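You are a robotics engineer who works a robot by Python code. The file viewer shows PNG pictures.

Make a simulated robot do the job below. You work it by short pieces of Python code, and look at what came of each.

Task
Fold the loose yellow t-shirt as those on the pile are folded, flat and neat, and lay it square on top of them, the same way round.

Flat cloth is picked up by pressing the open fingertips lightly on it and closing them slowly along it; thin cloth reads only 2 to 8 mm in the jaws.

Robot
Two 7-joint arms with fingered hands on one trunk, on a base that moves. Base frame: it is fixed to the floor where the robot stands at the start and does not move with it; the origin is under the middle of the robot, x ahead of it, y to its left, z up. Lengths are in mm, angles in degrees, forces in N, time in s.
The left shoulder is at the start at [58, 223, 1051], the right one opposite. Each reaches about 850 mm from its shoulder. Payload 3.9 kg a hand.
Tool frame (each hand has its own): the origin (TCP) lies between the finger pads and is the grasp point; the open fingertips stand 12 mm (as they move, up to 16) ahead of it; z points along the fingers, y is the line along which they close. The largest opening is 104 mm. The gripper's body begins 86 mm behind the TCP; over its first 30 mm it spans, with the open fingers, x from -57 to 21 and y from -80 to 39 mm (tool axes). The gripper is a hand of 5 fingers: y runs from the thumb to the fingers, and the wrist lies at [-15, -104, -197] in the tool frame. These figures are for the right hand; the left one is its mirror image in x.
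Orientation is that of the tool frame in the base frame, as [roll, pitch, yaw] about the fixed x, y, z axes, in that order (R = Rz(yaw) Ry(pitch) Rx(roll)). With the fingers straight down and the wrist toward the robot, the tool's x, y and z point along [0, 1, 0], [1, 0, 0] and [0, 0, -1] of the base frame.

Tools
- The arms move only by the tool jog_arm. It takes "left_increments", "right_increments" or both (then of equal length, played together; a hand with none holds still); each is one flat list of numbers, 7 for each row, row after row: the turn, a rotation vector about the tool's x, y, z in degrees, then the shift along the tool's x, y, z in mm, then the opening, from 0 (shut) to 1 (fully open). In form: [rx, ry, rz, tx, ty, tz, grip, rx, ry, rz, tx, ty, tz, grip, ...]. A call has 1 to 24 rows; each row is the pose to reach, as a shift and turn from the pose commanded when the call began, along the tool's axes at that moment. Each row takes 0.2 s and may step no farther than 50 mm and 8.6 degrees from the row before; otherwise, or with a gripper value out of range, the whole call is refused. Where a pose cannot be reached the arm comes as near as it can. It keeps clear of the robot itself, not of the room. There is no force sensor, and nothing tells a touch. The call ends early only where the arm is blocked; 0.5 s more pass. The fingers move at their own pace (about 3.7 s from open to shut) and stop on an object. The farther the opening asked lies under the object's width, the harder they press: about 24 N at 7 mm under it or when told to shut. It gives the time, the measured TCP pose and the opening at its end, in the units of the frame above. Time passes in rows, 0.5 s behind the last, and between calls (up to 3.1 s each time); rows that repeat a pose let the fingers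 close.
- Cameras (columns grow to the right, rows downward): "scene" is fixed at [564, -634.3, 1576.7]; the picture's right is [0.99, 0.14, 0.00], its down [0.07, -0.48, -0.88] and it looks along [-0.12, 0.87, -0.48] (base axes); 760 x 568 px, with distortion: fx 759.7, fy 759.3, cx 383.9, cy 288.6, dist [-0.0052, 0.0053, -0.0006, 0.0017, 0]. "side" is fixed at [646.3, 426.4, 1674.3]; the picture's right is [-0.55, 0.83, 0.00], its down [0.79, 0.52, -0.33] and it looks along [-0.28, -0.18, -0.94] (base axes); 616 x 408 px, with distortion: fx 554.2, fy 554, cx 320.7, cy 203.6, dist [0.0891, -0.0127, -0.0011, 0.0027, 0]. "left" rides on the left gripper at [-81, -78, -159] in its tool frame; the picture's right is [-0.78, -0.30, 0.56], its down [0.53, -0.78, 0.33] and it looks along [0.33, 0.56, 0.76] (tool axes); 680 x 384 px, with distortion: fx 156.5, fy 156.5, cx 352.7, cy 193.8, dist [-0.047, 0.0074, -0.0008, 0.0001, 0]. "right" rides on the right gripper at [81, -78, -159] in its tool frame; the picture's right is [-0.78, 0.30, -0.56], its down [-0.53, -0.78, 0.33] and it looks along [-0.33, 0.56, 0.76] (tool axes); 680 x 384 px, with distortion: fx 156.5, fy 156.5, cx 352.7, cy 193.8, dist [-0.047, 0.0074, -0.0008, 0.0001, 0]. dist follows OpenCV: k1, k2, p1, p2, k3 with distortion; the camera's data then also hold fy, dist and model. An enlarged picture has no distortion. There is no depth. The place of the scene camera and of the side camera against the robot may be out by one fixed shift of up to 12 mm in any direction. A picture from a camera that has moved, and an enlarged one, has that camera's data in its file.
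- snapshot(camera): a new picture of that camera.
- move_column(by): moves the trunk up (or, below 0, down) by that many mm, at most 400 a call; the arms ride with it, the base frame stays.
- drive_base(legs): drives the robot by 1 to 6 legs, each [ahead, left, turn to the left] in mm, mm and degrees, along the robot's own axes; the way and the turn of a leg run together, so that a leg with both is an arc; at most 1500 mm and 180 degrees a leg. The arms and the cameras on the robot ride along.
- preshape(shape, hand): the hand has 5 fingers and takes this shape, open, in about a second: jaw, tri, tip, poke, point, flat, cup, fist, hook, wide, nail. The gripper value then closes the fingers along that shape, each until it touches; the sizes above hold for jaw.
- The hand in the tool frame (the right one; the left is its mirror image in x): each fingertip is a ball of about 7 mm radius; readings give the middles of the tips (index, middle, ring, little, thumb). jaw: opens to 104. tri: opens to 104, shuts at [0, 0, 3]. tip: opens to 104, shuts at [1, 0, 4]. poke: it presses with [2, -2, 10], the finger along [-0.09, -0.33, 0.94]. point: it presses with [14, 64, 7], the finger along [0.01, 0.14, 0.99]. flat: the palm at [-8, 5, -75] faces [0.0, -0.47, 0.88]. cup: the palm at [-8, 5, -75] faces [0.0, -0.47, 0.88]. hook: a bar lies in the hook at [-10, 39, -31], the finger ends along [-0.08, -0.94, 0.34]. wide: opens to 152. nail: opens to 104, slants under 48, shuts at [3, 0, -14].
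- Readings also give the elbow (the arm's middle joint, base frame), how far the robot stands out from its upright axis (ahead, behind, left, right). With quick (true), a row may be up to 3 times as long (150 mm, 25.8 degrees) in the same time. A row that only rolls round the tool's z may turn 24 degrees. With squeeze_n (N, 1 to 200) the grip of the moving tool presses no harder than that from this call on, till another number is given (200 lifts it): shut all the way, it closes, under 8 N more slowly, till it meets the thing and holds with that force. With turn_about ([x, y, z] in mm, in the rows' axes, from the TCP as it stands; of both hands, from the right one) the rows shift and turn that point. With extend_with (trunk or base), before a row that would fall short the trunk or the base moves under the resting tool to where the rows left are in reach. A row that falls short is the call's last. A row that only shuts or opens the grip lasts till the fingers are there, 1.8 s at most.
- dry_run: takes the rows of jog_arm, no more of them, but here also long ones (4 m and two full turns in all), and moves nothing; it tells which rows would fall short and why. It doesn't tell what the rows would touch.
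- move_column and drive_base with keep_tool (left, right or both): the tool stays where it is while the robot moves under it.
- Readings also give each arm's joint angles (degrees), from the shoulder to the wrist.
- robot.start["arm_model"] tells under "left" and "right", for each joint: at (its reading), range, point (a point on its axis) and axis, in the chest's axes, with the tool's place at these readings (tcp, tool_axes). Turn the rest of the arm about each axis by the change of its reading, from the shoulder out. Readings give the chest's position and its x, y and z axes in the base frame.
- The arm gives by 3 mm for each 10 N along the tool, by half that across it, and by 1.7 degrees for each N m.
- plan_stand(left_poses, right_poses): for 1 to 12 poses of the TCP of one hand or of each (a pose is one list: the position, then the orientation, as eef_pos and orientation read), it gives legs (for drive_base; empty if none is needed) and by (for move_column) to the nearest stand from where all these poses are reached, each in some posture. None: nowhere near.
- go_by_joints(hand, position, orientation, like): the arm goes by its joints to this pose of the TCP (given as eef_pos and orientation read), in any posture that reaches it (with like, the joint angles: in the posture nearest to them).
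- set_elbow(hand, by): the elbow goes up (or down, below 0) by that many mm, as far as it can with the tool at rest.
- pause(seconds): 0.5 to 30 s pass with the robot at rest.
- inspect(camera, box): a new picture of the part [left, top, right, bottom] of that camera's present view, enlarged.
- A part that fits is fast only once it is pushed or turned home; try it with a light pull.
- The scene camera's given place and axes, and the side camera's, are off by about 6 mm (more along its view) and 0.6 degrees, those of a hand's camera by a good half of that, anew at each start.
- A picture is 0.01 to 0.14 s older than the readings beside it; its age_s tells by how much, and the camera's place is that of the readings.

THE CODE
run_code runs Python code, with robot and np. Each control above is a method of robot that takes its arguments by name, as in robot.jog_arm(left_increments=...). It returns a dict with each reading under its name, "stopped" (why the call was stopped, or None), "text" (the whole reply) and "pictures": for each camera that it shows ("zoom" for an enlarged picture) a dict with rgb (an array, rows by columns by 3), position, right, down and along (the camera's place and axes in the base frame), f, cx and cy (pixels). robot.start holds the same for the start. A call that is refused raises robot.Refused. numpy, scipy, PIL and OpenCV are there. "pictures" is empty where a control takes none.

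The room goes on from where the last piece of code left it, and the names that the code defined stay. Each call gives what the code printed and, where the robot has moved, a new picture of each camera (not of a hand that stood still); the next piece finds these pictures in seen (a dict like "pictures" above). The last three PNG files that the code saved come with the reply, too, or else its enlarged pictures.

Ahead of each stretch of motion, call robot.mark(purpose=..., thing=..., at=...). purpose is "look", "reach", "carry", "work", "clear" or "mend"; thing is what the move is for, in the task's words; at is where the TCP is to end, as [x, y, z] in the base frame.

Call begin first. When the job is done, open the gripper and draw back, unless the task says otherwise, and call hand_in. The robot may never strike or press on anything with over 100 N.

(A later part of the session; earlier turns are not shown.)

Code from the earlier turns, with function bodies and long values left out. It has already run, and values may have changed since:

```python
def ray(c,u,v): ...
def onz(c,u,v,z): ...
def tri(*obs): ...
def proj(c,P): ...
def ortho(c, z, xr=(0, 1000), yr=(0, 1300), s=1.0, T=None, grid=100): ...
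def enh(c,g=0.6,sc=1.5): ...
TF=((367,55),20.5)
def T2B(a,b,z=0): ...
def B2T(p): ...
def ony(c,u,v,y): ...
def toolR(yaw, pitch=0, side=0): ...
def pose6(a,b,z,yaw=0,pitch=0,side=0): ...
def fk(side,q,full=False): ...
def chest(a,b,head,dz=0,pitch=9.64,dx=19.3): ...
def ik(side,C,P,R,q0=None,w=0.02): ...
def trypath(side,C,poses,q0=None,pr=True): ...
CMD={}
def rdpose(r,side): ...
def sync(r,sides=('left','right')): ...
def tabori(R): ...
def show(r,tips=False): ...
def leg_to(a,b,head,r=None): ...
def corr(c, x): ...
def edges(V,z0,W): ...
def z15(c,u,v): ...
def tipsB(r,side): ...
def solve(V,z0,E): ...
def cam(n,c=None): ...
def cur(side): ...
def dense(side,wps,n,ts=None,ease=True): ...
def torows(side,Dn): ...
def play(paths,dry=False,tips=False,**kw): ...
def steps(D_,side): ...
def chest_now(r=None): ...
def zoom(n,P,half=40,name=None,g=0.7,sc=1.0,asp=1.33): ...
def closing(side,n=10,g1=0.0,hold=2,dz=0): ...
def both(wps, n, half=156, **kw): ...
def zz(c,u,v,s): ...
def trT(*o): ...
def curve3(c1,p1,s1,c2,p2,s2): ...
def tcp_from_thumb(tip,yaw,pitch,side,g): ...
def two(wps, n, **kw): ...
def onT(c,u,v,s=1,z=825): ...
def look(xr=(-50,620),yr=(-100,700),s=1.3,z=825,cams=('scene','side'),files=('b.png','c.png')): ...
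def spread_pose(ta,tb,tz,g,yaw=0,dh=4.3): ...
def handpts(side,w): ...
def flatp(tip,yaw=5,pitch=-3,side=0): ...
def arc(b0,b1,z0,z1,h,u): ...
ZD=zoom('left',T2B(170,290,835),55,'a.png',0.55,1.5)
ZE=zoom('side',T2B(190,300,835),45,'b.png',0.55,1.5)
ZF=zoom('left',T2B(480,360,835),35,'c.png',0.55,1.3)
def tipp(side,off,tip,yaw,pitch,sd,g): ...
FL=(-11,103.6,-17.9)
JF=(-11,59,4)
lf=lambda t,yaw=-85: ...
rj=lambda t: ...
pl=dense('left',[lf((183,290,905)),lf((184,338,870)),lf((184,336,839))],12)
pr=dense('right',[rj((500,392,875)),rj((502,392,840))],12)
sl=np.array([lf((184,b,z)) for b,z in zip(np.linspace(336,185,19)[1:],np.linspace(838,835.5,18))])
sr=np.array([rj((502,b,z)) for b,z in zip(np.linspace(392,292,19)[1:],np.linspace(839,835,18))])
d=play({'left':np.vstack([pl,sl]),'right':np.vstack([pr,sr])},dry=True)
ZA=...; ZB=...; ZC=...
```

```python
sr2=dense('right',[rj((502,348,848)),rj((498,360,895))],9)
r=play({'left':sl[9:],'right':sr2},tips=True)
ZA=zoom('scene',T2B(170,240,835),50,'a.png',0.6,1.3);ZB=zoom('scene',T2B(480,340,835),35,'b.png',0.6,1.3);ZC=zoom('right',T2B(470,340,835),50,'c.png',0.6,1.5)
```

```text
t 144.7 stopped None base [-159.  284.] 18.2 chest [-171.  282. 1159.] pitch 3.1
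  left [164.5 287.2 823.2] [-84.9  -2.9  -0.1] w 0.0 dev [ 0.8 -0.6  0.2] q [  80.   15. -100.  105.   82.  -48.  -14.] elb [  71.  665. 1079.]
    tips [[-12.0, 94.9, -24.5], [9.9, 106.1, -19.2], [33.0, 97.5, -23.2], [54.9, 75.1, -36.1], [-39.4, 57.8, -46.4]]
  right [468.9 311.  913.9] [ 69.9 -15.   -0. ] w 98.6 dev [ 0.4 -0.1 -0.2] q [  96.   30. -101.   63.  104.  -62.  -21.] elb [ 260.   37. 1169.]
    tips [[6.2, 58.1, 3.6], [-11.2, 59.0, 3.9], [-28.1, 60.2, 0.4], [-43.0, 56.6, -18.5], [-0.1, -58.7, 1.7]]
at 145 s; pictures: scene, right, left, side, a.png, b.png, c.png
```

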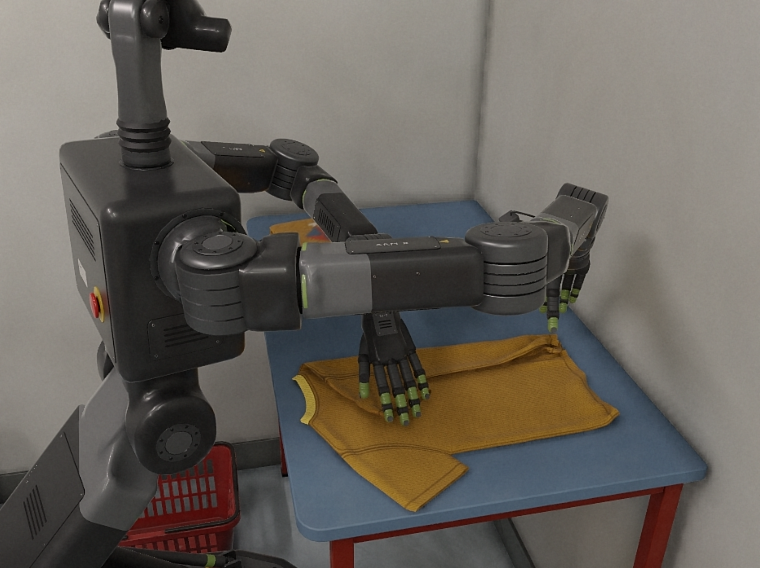

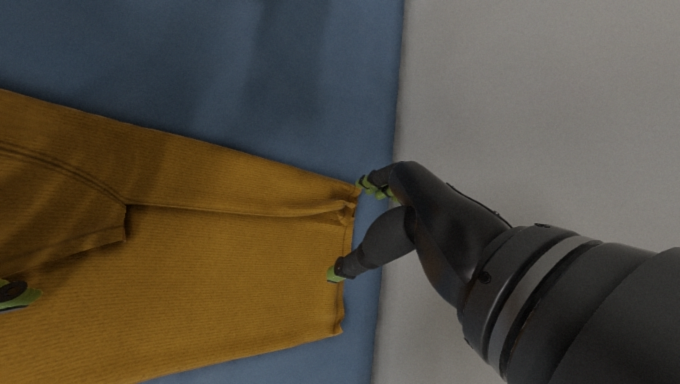

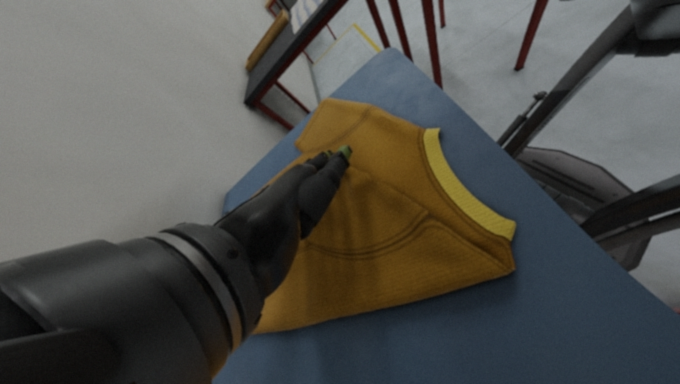

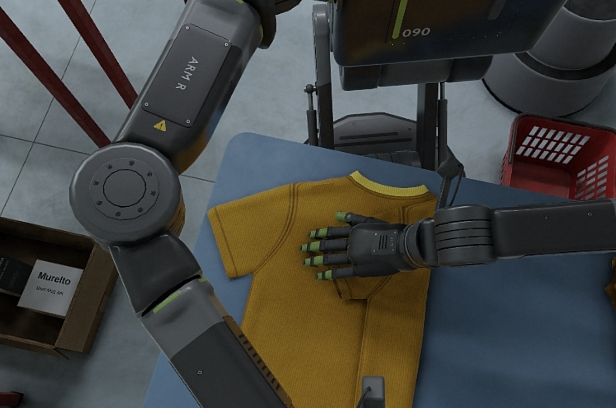

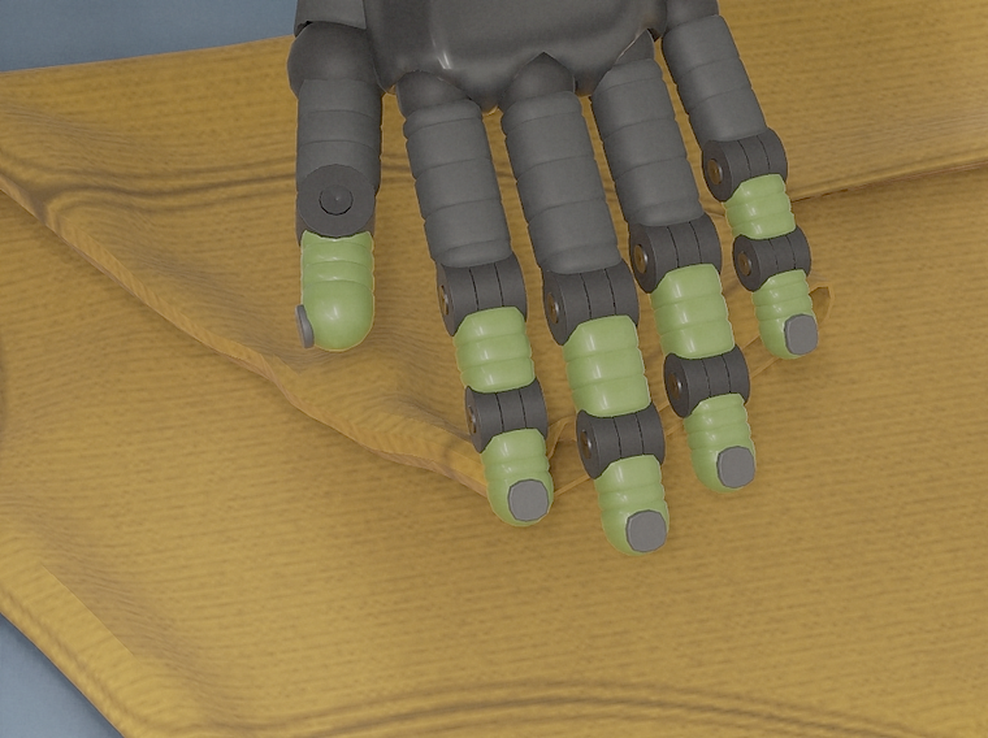

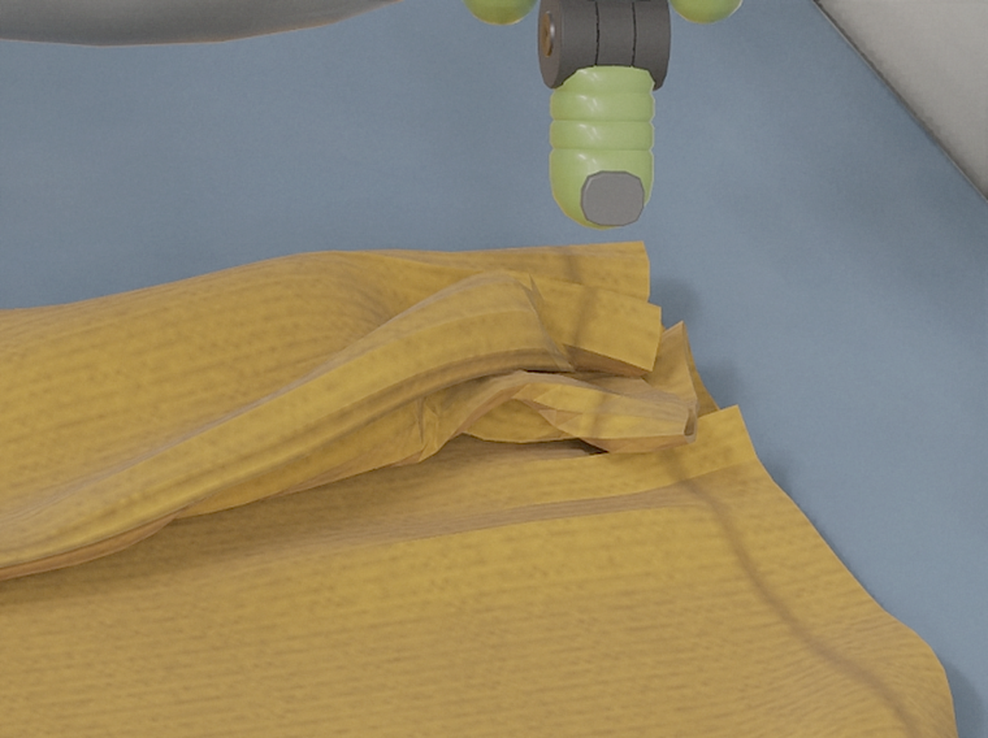

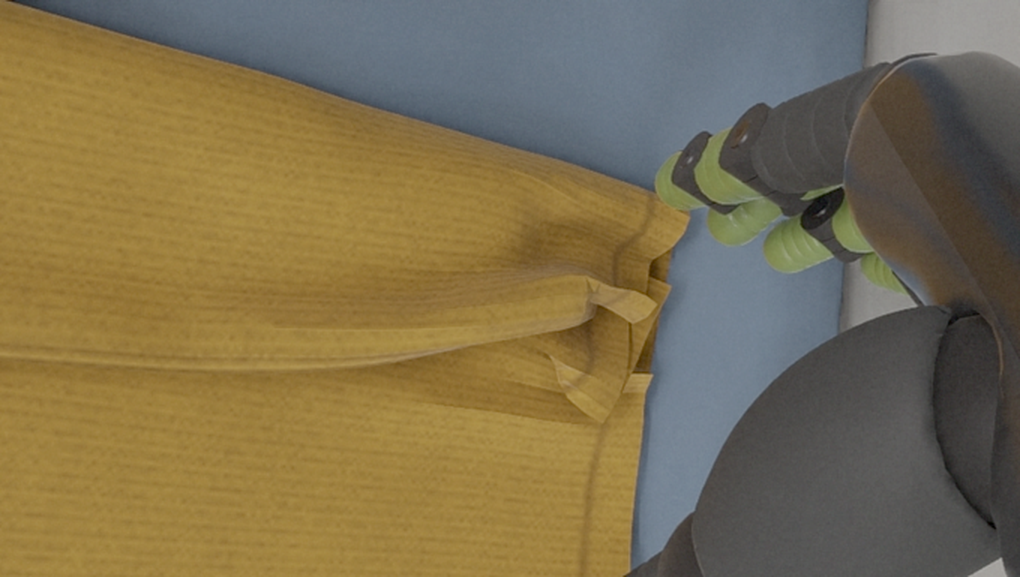

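```python
print('seam');curve3(ZB,[(100,515),(200,472),(300,428),(400,378),(470,358),(550,355)],1.3,ZC,[(0,350),(150,360),(300,362),(380,356),(460,342),(530,330),(588,315)],1.5)
print('top');curve3(ZB,[(350,345),(420,300),(500,272),(528,277)],1.3,ZC,[(300,315),(400,300),(480,288),(550,275),(590,277),(600,285)],1.5)
for nm,a,b in [('ridge end top',(530,278),(592,278)),('seam end',(570,368),(594,312)),('corner1',(660,308),(657,305)),('corner2',(652,373),(636,322)),('outer hem',(642,242),(690,216)),('inner a',(682,322),(671,286)),('inner b',(737,405),(654,374)),('inner loop',(690,440),(603,424))]:
    print(nm,trT(zz(ZB,*a,1.3),zz(ZC,*b,1.5)))
ortho(ZC,838,xr=(400,560),yr=(260,420),s=5,T=TF,grid=20).save('a.png')
zoom('scene',T2B(495,345,838),20,'b.png',0.6,1.3);zoom('right',T2B(495,345,838),25,'c.png',0.6,1.5);
```

```text
seam
(100, 515) [396. 307. 839.] [0.1, 0.1]
(200, 472) [414. 310. 843.] [0.1, 0.1]
(300, 428) [433. 315. 846.] [0.0, 0.0]
(400, 378) [453. 322. 849.] [0.0, 0.0]
(470, 358) [468. 327. 848.] [0.1, 0.1]
(550, 355) [486. 334. 841.] [0.0, 0.0]
top
(350, 345) [450. 335. 847.] [0.0, 0.0]
(420, 300) [465. 340. 851.] [0.0, 0.0]
(500, 272) [481. 345. 852.] [0.0, 0.0]
(528, 277) [487. 346. 849.] [0.0, 0.0]
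ridge end top (array([487.4, 346.2, 849. ]), [0.3, 0.3])
seam end (array([494.3, 338.4, 835.4]), [1.7, 1.7])
corner1 (array([512.2, 343.6, 842.1]), [1.8, 1.8])
corner2 (array([510.1, 338.3, 832.7]), [2.2, 2.2])
outer hem (array([524.7, 376.6, 833.3]), [1.8, 1.8])
inner a (array([521.3, 352.1, 832.7]), [1.8, 1.8])
inner b (array([518. , 322.8, 835.2]), [2.0, 2.0])
inner loop (array([500.2, 305.3, 841.7]), [1.4, 1.4])
at 145 s; pictures: a.png, b.png, c.png
```

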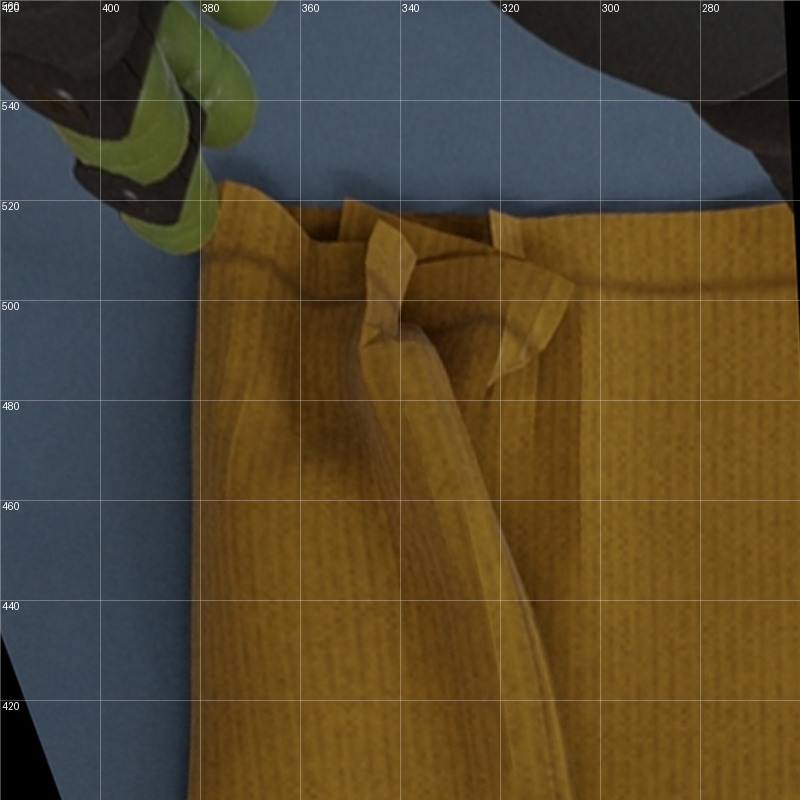

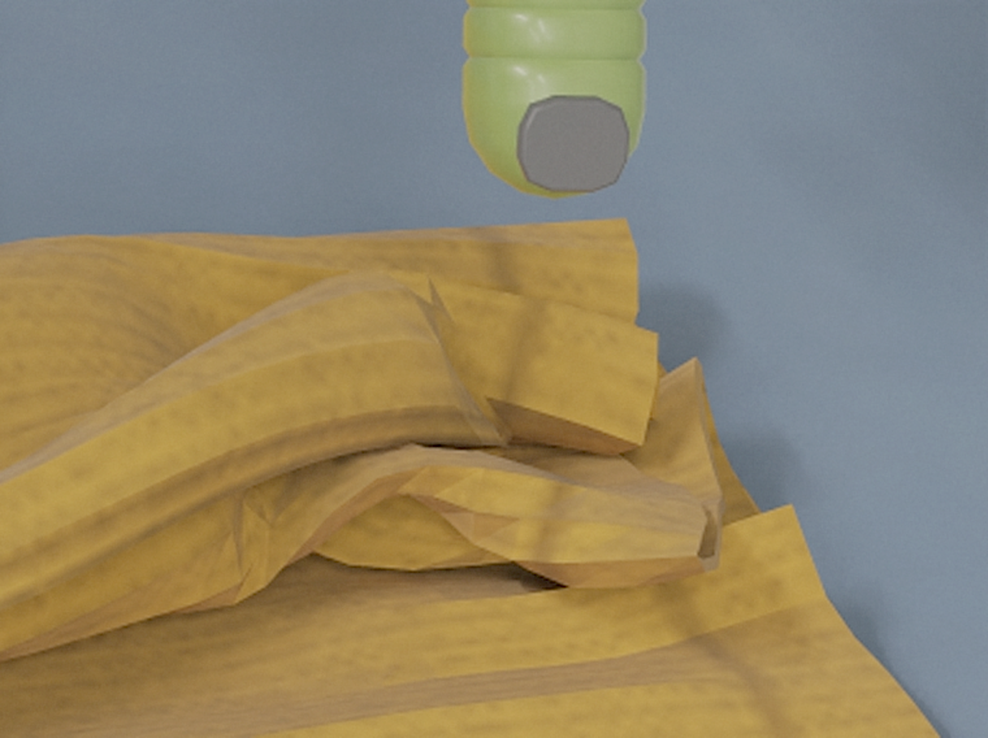

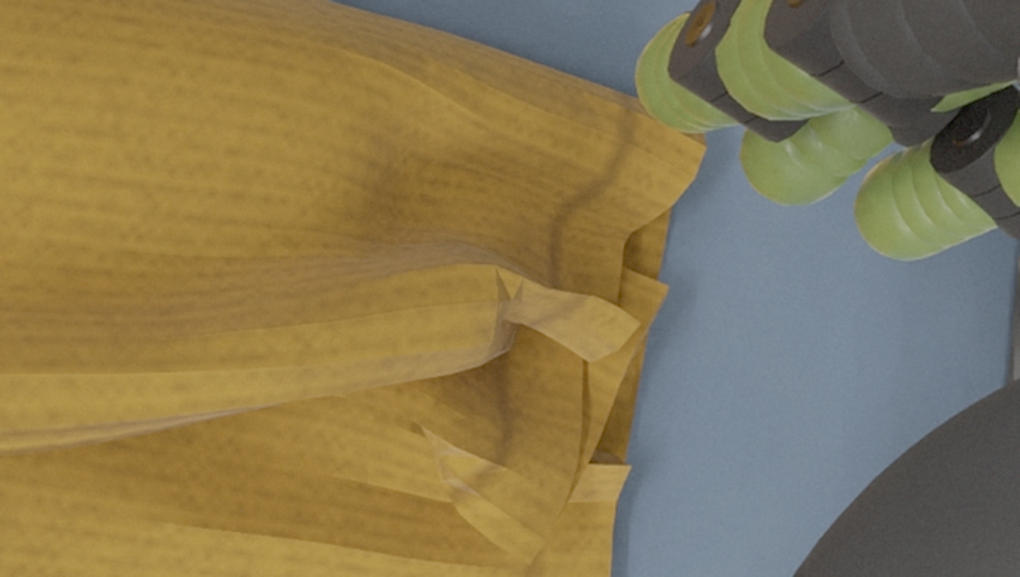

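```python
robot.mark(purpose='mend',thing='bunched left hem corner of the t-shirt',at=[float(v) for v in T2B(479,339,844)])
pr=dense('right',[(478,337,875,85,0,0,0.32),(479,339,844,86,0,0,0.32)],14,ts=[10,14])
d=play({'right':np.vstack([pr,[(477,352,895,86,12,0,0),(480,326,848,86,32,0,0)]])},dry=True)
if 'every row is in reach' in d['text']:
    r=play({'right':pr},tips=True)
    zoom('right',T2B(485,340,838),35,'a.png',0.6,1.2)
    r=play({'right':closing('right',6)},tips=True)
    zoom('scene',T2B(485,345,838),25,'b.png',0.6,1.2);zoom('right',T2B(485,340,838),35,'c.png',0.6,1.2);
```

```text
every row is in reach
right fingertips at the last pose, as now bent (base frame): [[682.0, 575.0, 876.0], [698.0, 582.0, 876.0], [715.0, 586.0, 879.0], [733.0, 577.0, 894.0], [716.0, 481.0, 815.0]]
t 148.0 stopped None base [-159.  284.] 18.2 chest [-170.  282. 1158.] pitch 3.1
  left [164.7 286.9 823.3] [-84.9  -2.9  -0.1] w 0.0 dev [ 1.1 -0.8  0.3] q [  80.   15. -100.  105.   82.  -48.  -14.] elb [  72.  665. 1079.]
    tips [[-12.0, 94.9, -24.5], [9.9, 106.1, -19.2], [33.0, 97.5, -23.2], [54.9, 75.1, -36.1], [-39.4, 57.8, -46.4]]
  right [479.2 339.1 843.5] [86.  -0.   0.3] w 33.9 dev [ 0.2  0.1 -0.5] q [ 82.  28. -90.  53. 116. -55. -55.] elb [ 256.   44. 1099.]
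    tips [[5.8, 24.3, 4.0], [-10.9, 24.4, 3.7], [-27.6, 23.5, 1.4], [-42.8, 27.3, -11.8], [0.5, -25.1, 2.6]]
t 150.0 stopped None base [-159.  284.] 18.2 chest [-170.  282. 1158.] pitch 3.1
  left [164.7 286.9 823.2] [-84.9  -2.9  -0.1] w 0.0 dev [ 1.1 -0.8  0.2] q [  80.   15. -100.  105.   82.  -48.  -14.] elb [  72.  665. 1079.]
    tips [[-12.0, 94.9, -24.5], [9.9, 106.1, -19.2], [33.0, 97.5, -23.2], [54.9, 75.1, -36.1], [-39.4, 57.8, -46.4]]
  right [479.2 338.9 843.6] [86.  -0.   0.3] w 12.3 dev [ 0.3  0.  -0.4] q [ 82.  28. -90.  53. 116. -55. -55.] elb [ 256.   44. 1099.]
    tips [[5.3, 12.0, 2.6], [-10.6, 11.2, 3.2], [-26.3, 8.9, 1.3], [-43.1, 10.4, -12.4], [1.2, -3.5, -0.2]]
at 150 s; pictures: scene, right, side, a.png, b.png, c.png
```

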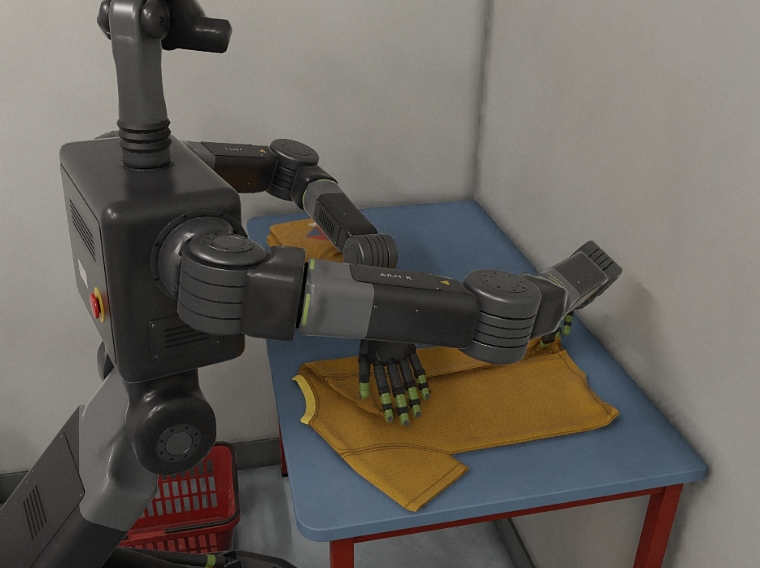

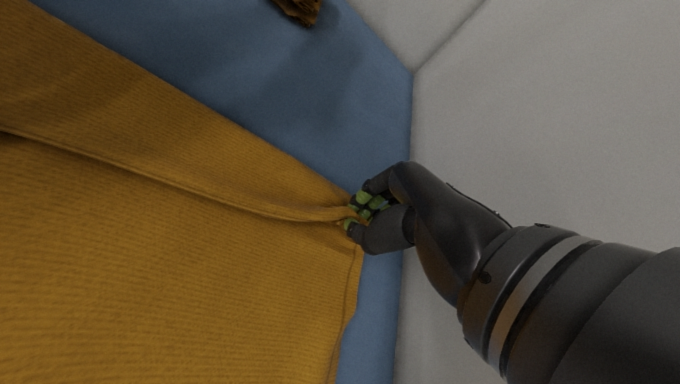

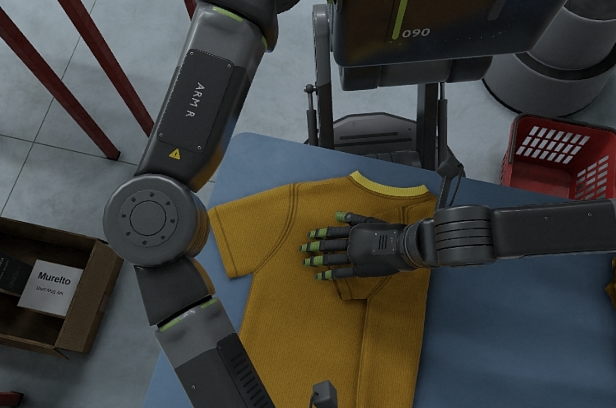

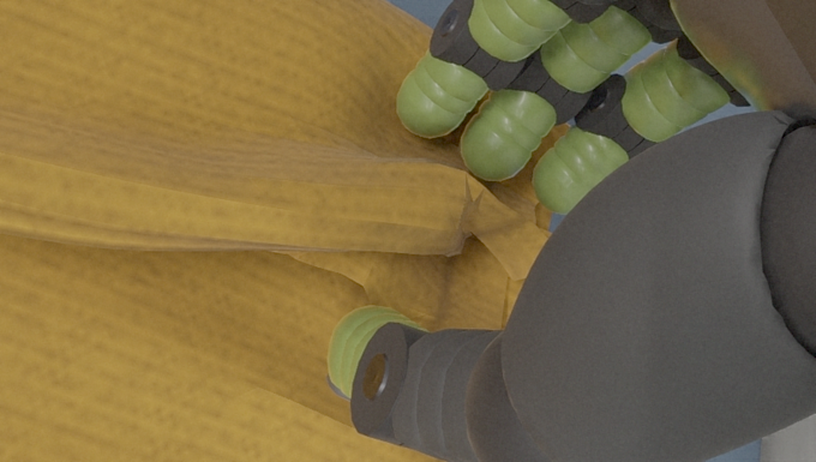

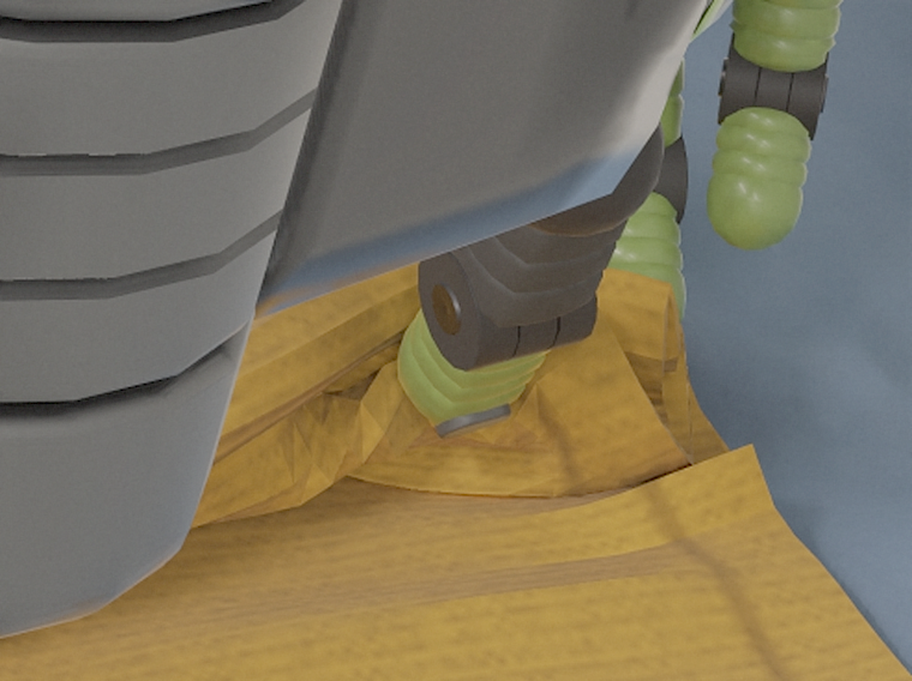

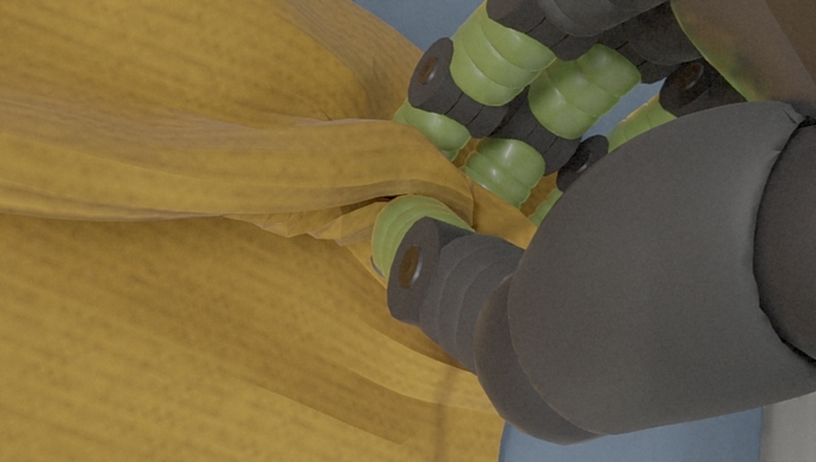

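```python
r=play({'right':dense('right',[(479,345,862,86,3,0,0),(478,362,895,86,10,0,0)],9)},tips=True)
ZB=zoom('scene',T2B(480,350,855),40,'a.png',0.6,1.3);ZC=zoom('right',T2B(470,350,850),60,'b.png',0.6,1.4);ZF=zoom('left',T2B(470,350,850),45,'c.png',0.6,1.3)
```

```text
t 152.3 stopped None base [-159.  284.] 18.2 chest [-170.  281. 1158.] pitch 3.1
  left [164.7 286.8 823.2] [-84.9  -2.9  -0.1] w 0.0 dev [ 1.1 -0.9  0.2] q [  80.   15. -100.  105.   82.  -48.  -14.] elb [  72.  665. 1079.]
    tips [[-12.0, 94.9, -24.5], [9.9, 106.1, -19.2], [33.0, 97.5, -23.2], [54.9, 75.1, -36.1], [-39.4, 57.8, -46.4]]
  right [478.6 361.1 895.1] [86.  10.  -0.1] w 9.0 dev [ 0.8 -0.7  0.1] q [ 82.  31. -84.  58. 119. -53. -56.] elb [ 253.   26. 1102.]
    tips [[6.3, 12.2, 4.1], [-10.2, 9.7, 2.7], [-26.9, 7.3, 1.3], [-43.4, 7.5, -12.0], [1.0, -4.0, 1.8]]
at 153 s; pictures: scene, right, side, a.png, b.png, c.png
```

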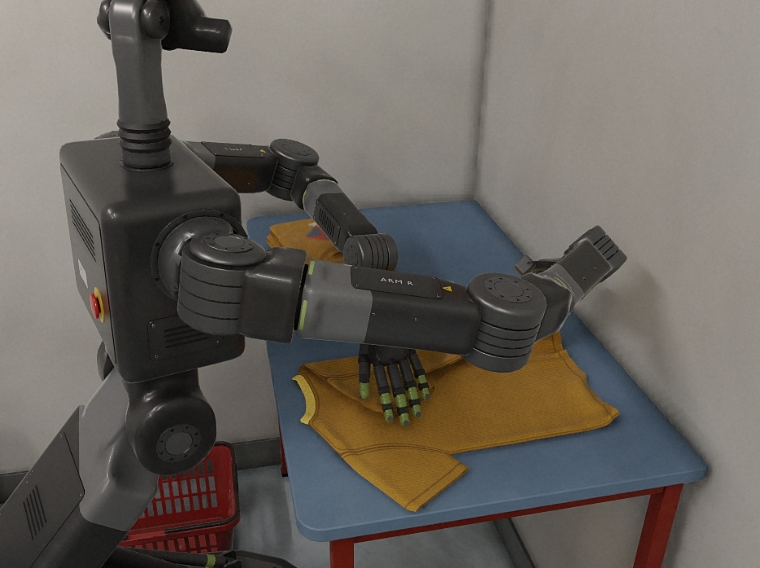

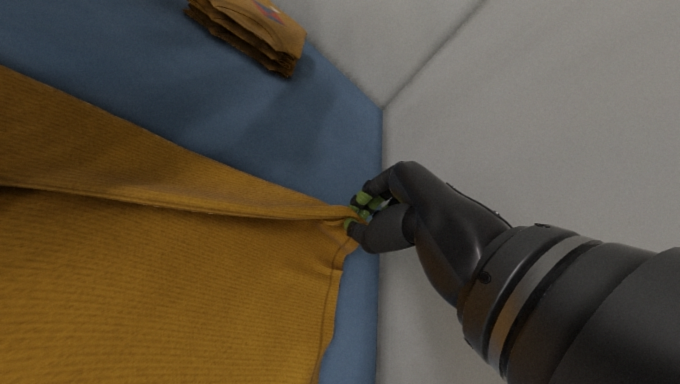

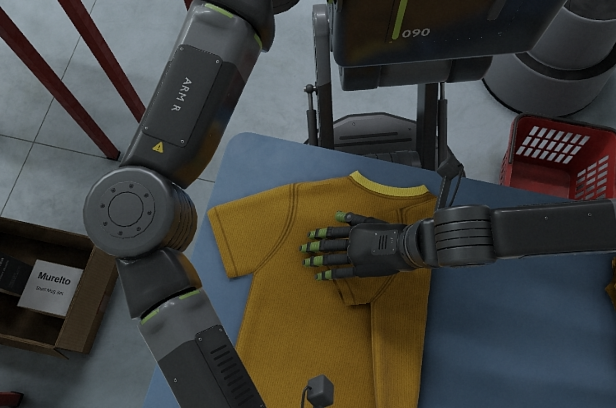

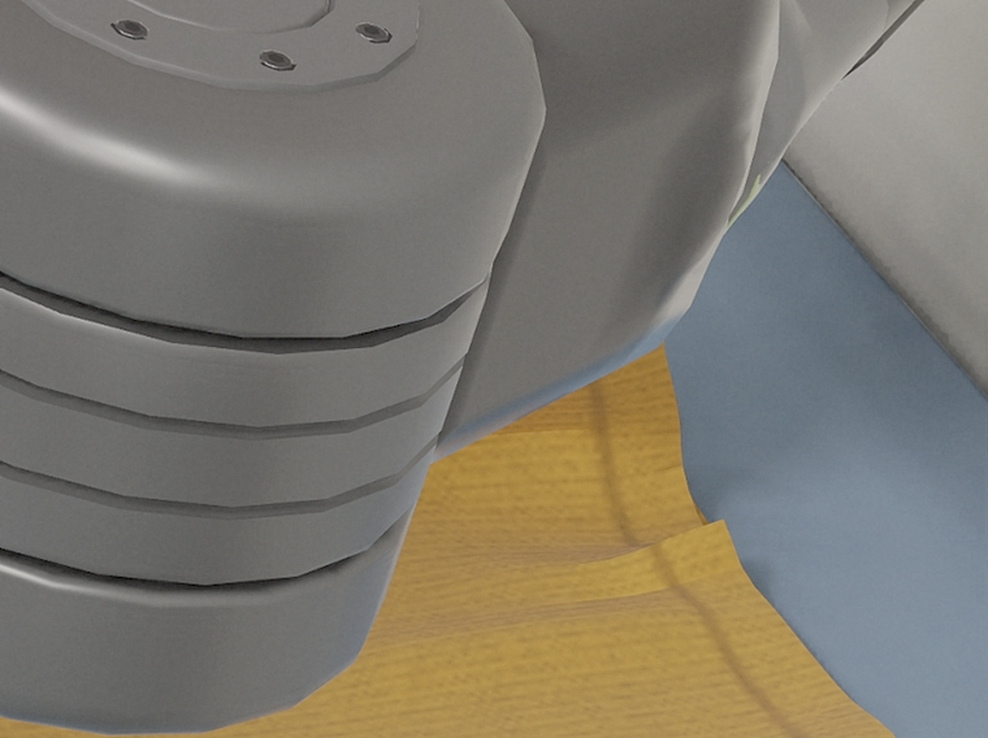

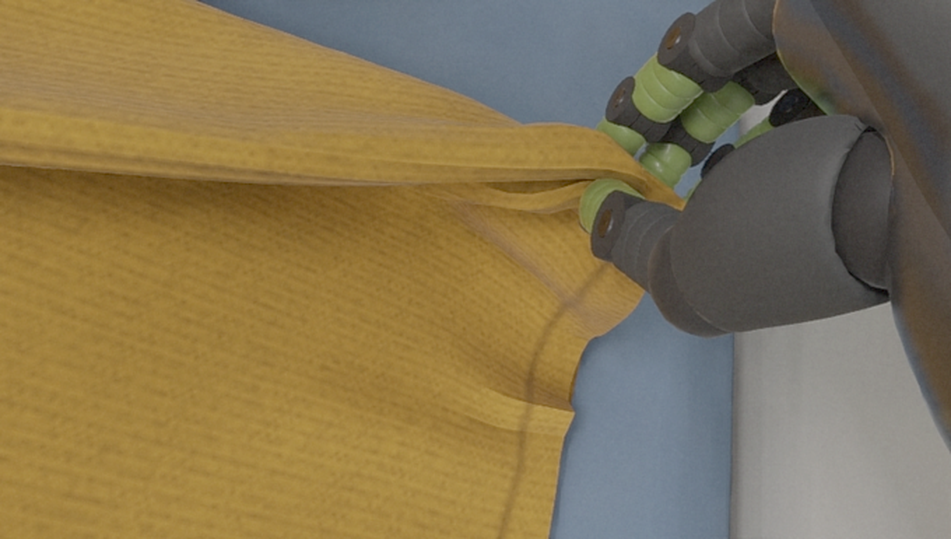

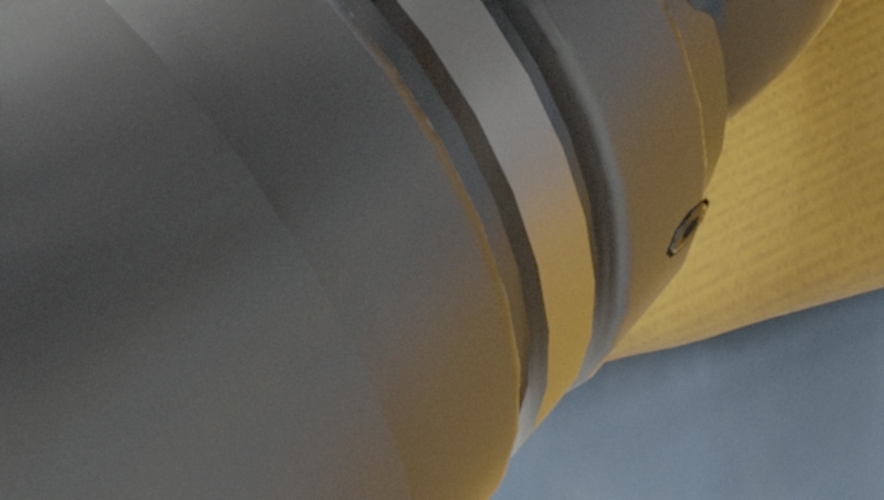

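```python
r=play({'right':dense('right',[(477,383,897,86,10,0,0),(478,355,888,86,20,0,0),(480,334,866,86,28,0,0),(480,328,849,86,32,0,0)],16,ts=[5,9,13,16],ease=False)},tips=True)
ZB=zoom('scene',T2B(480,350,845),40,'a.png',0.6,1.3);ZC=zoom('right',T2B(470,350,840),60,'b.png',0.6,1.4)
ortho(cam('right',robot.snapshot(camera='right')['pictures']['right']),830,xr=(300,560),yr=(220,440),s=3.5,T=TF,grid=20).save('c.png')
```

```text
t 156.1 stopped None base [-159.  284.] 18.2 chest [-171.  281. 1160.] pitch 3.0
  left [164.8 286.8 823.2] [-84.9  -2.9  -0.1] w 0.0 dev [ 1.2 -0.9  0.2] q [  79.   15. -100.  105.   82.  -48.  -14.] elb [  71.  664. 1080.]
    tips [[-12.0, 94.9, -24.5], [9.9, 106.1, -19.2], [33.0, 97.5, -23.2], [54.9, 75.1, -36.1], [-39.4, 57.8, -46.4]]
  right [479.7 327.2 848.9] [86.2 32.  -0.1] w 8.1 dev [-0.  -0.8 -0.1] q [ 62.  36. -64.  54. 137. -53. -86.] elb [ 219.   -9. 1022.]
    tips [[5.7, 11.1, 4.1], [-10.0, 10.9, 4.4], [-27.0, 6.4, 1.2], [-43.4, 7.5, -12.0], [0.7, -4.2, 0.0]]
at 156 s; pictures: scene, right, side, a.png, b.png, c.png
```

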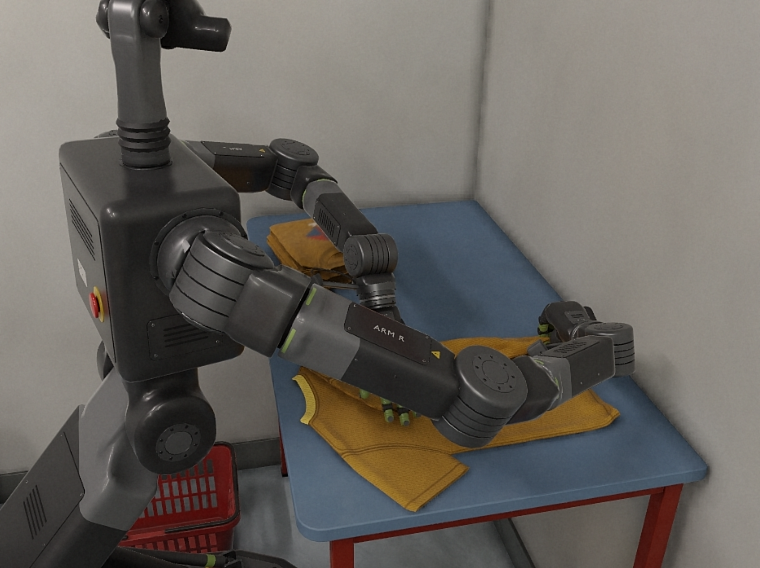

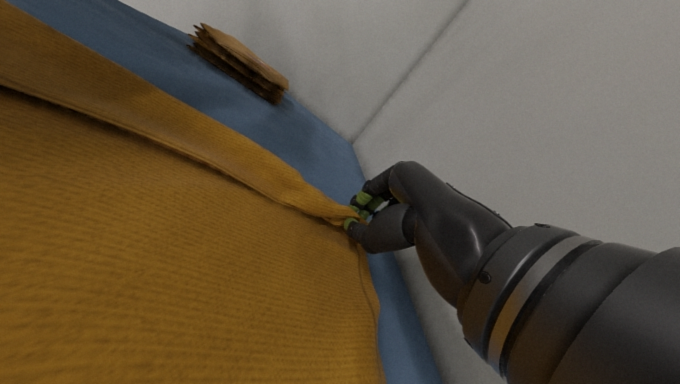

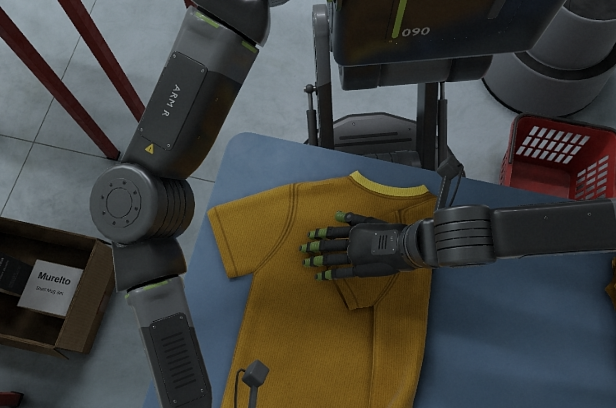

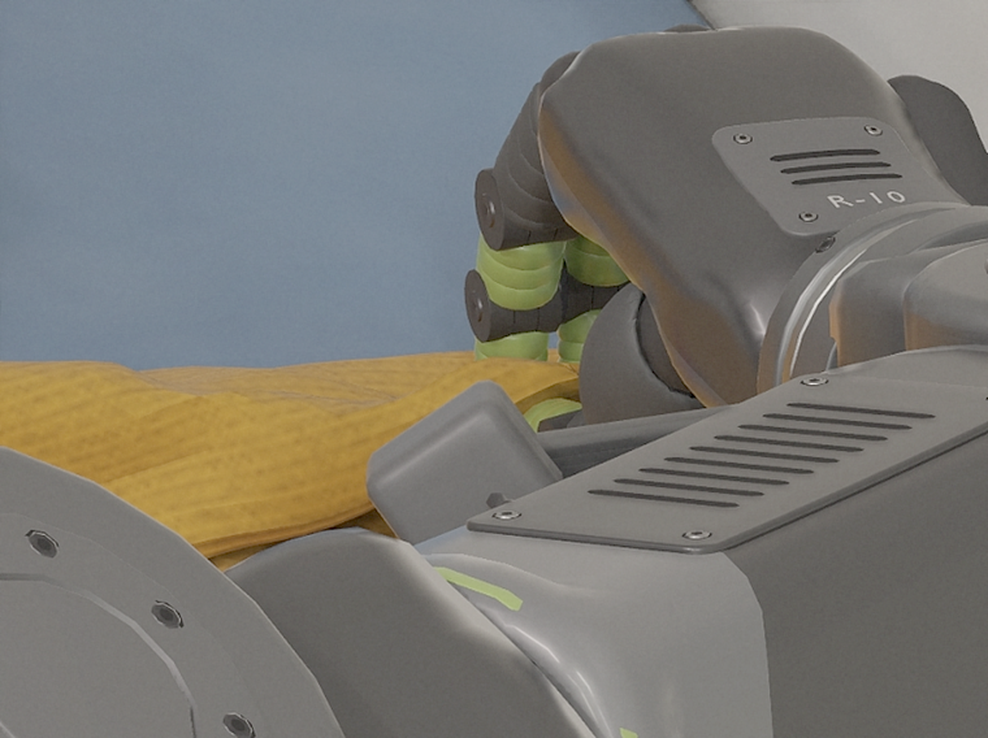

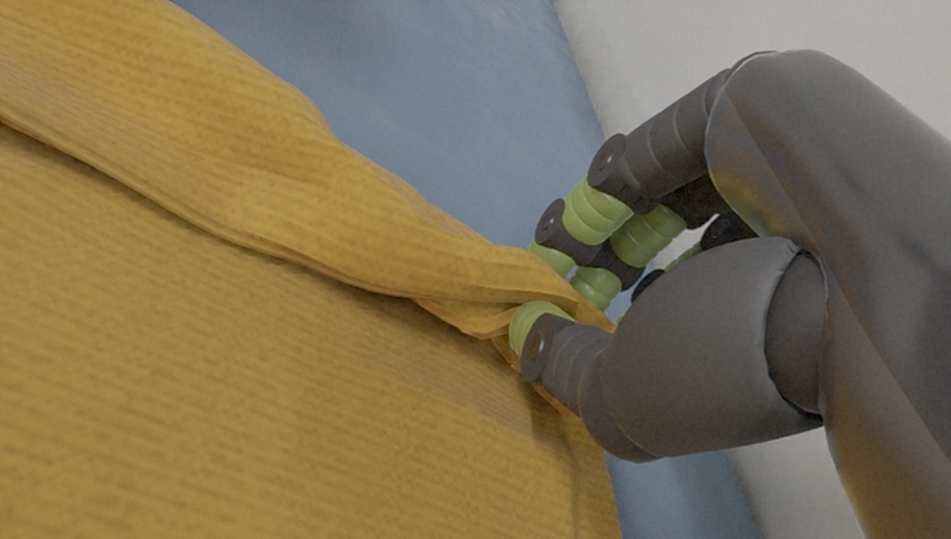

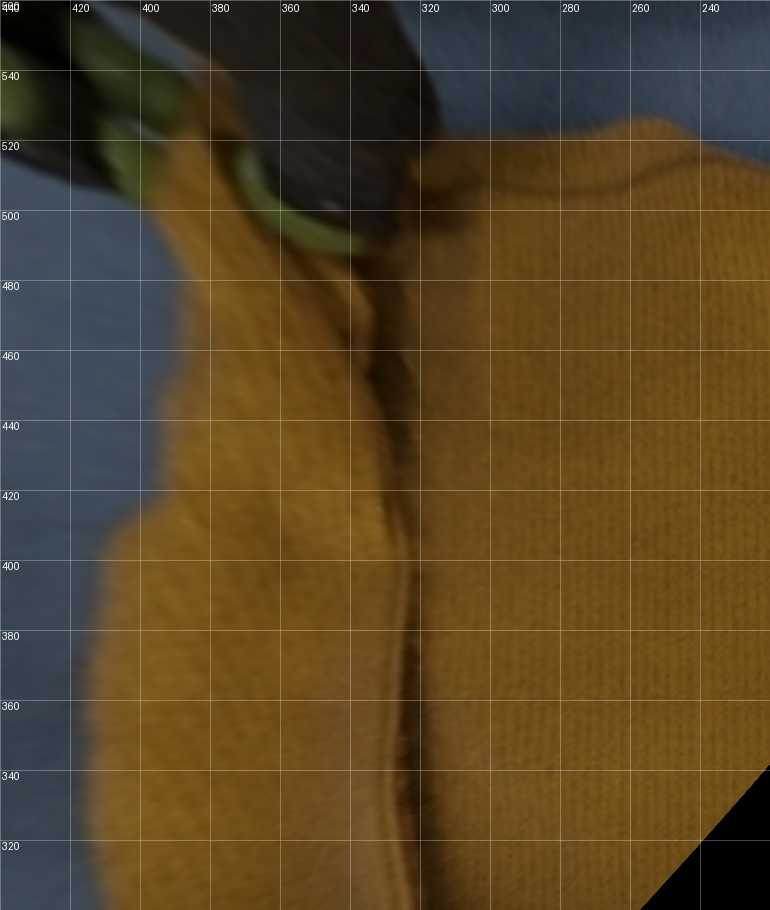

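```python
robot.mark(purpose='clear',thing='left side of the t-shirt',at=[float(v) for v in T2B(470,300,930)])
pr=dense('right',[(480,334,848,86,26,0,0.02),(480,331,851,86,22,0,0.3),(479,318,872,84,16,0,0.45),(465,300,935,70,0,0,0.6)],15,ts=[2,7,11,15],ease=False)
pl=dense('left',[(165,290,850,-85,-3,0,1),(175,360,935,-75,0,0,1)],15,ts=[5,15])
r=play({'left':pl,'right':pr})
r=robot.preshape(shape='jaw',hand='left');show(r)
look(xr=(-20,600),yr=(50,550),s=1.6,z=830,cams=('right','left','side'),files=('a.png','b.png','c.png'));
```

```text
t 159.5 stopped None base [-159.  284.] 18.2 chest [-171.  282. 1160.] pitch 3.0
  left [176.3 359.2 935.3] [-74.8  -0.    0. ] w 0.0 dev [ 1.5 -0.3  0.3] q [ 89.  30. -91. 116.  92. -52.  -9.] elb [  27.  736. 1140.]
  right [465.4 299.6 934.5] [69.9  0.1  0. ] w 60.8 dev [ 0.5 -0.2 -0.5] q [ 94.  42. -96.  76. 106. -50. -23.] elb [ 243.  -31. 1160.]
t 160.4 stopped None base [-159.  284.] 18.2 chest [-171.  282. 1160.] pitch 3.0
  left [175.9 359.2 935.1] [-74.8  -0.    0. ] w 100.0 dev [ 1.2 -0.4  0.1] q [ 89.  30. -91. 116.  91. -52.  -9.] elb [  27.  736. 1140.]
  right [465.1 299.6 935.1] [70.   0.2  0. ] w 61.0 dev [ 0.2 -0.3  0.1] q [ 94.  42. -96.  76. 106. -50. -23.] elb [ 242.  -32. 1161.]
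at 160 s; pictures: scene, right, left, side, a.png, b.png, c.png
```

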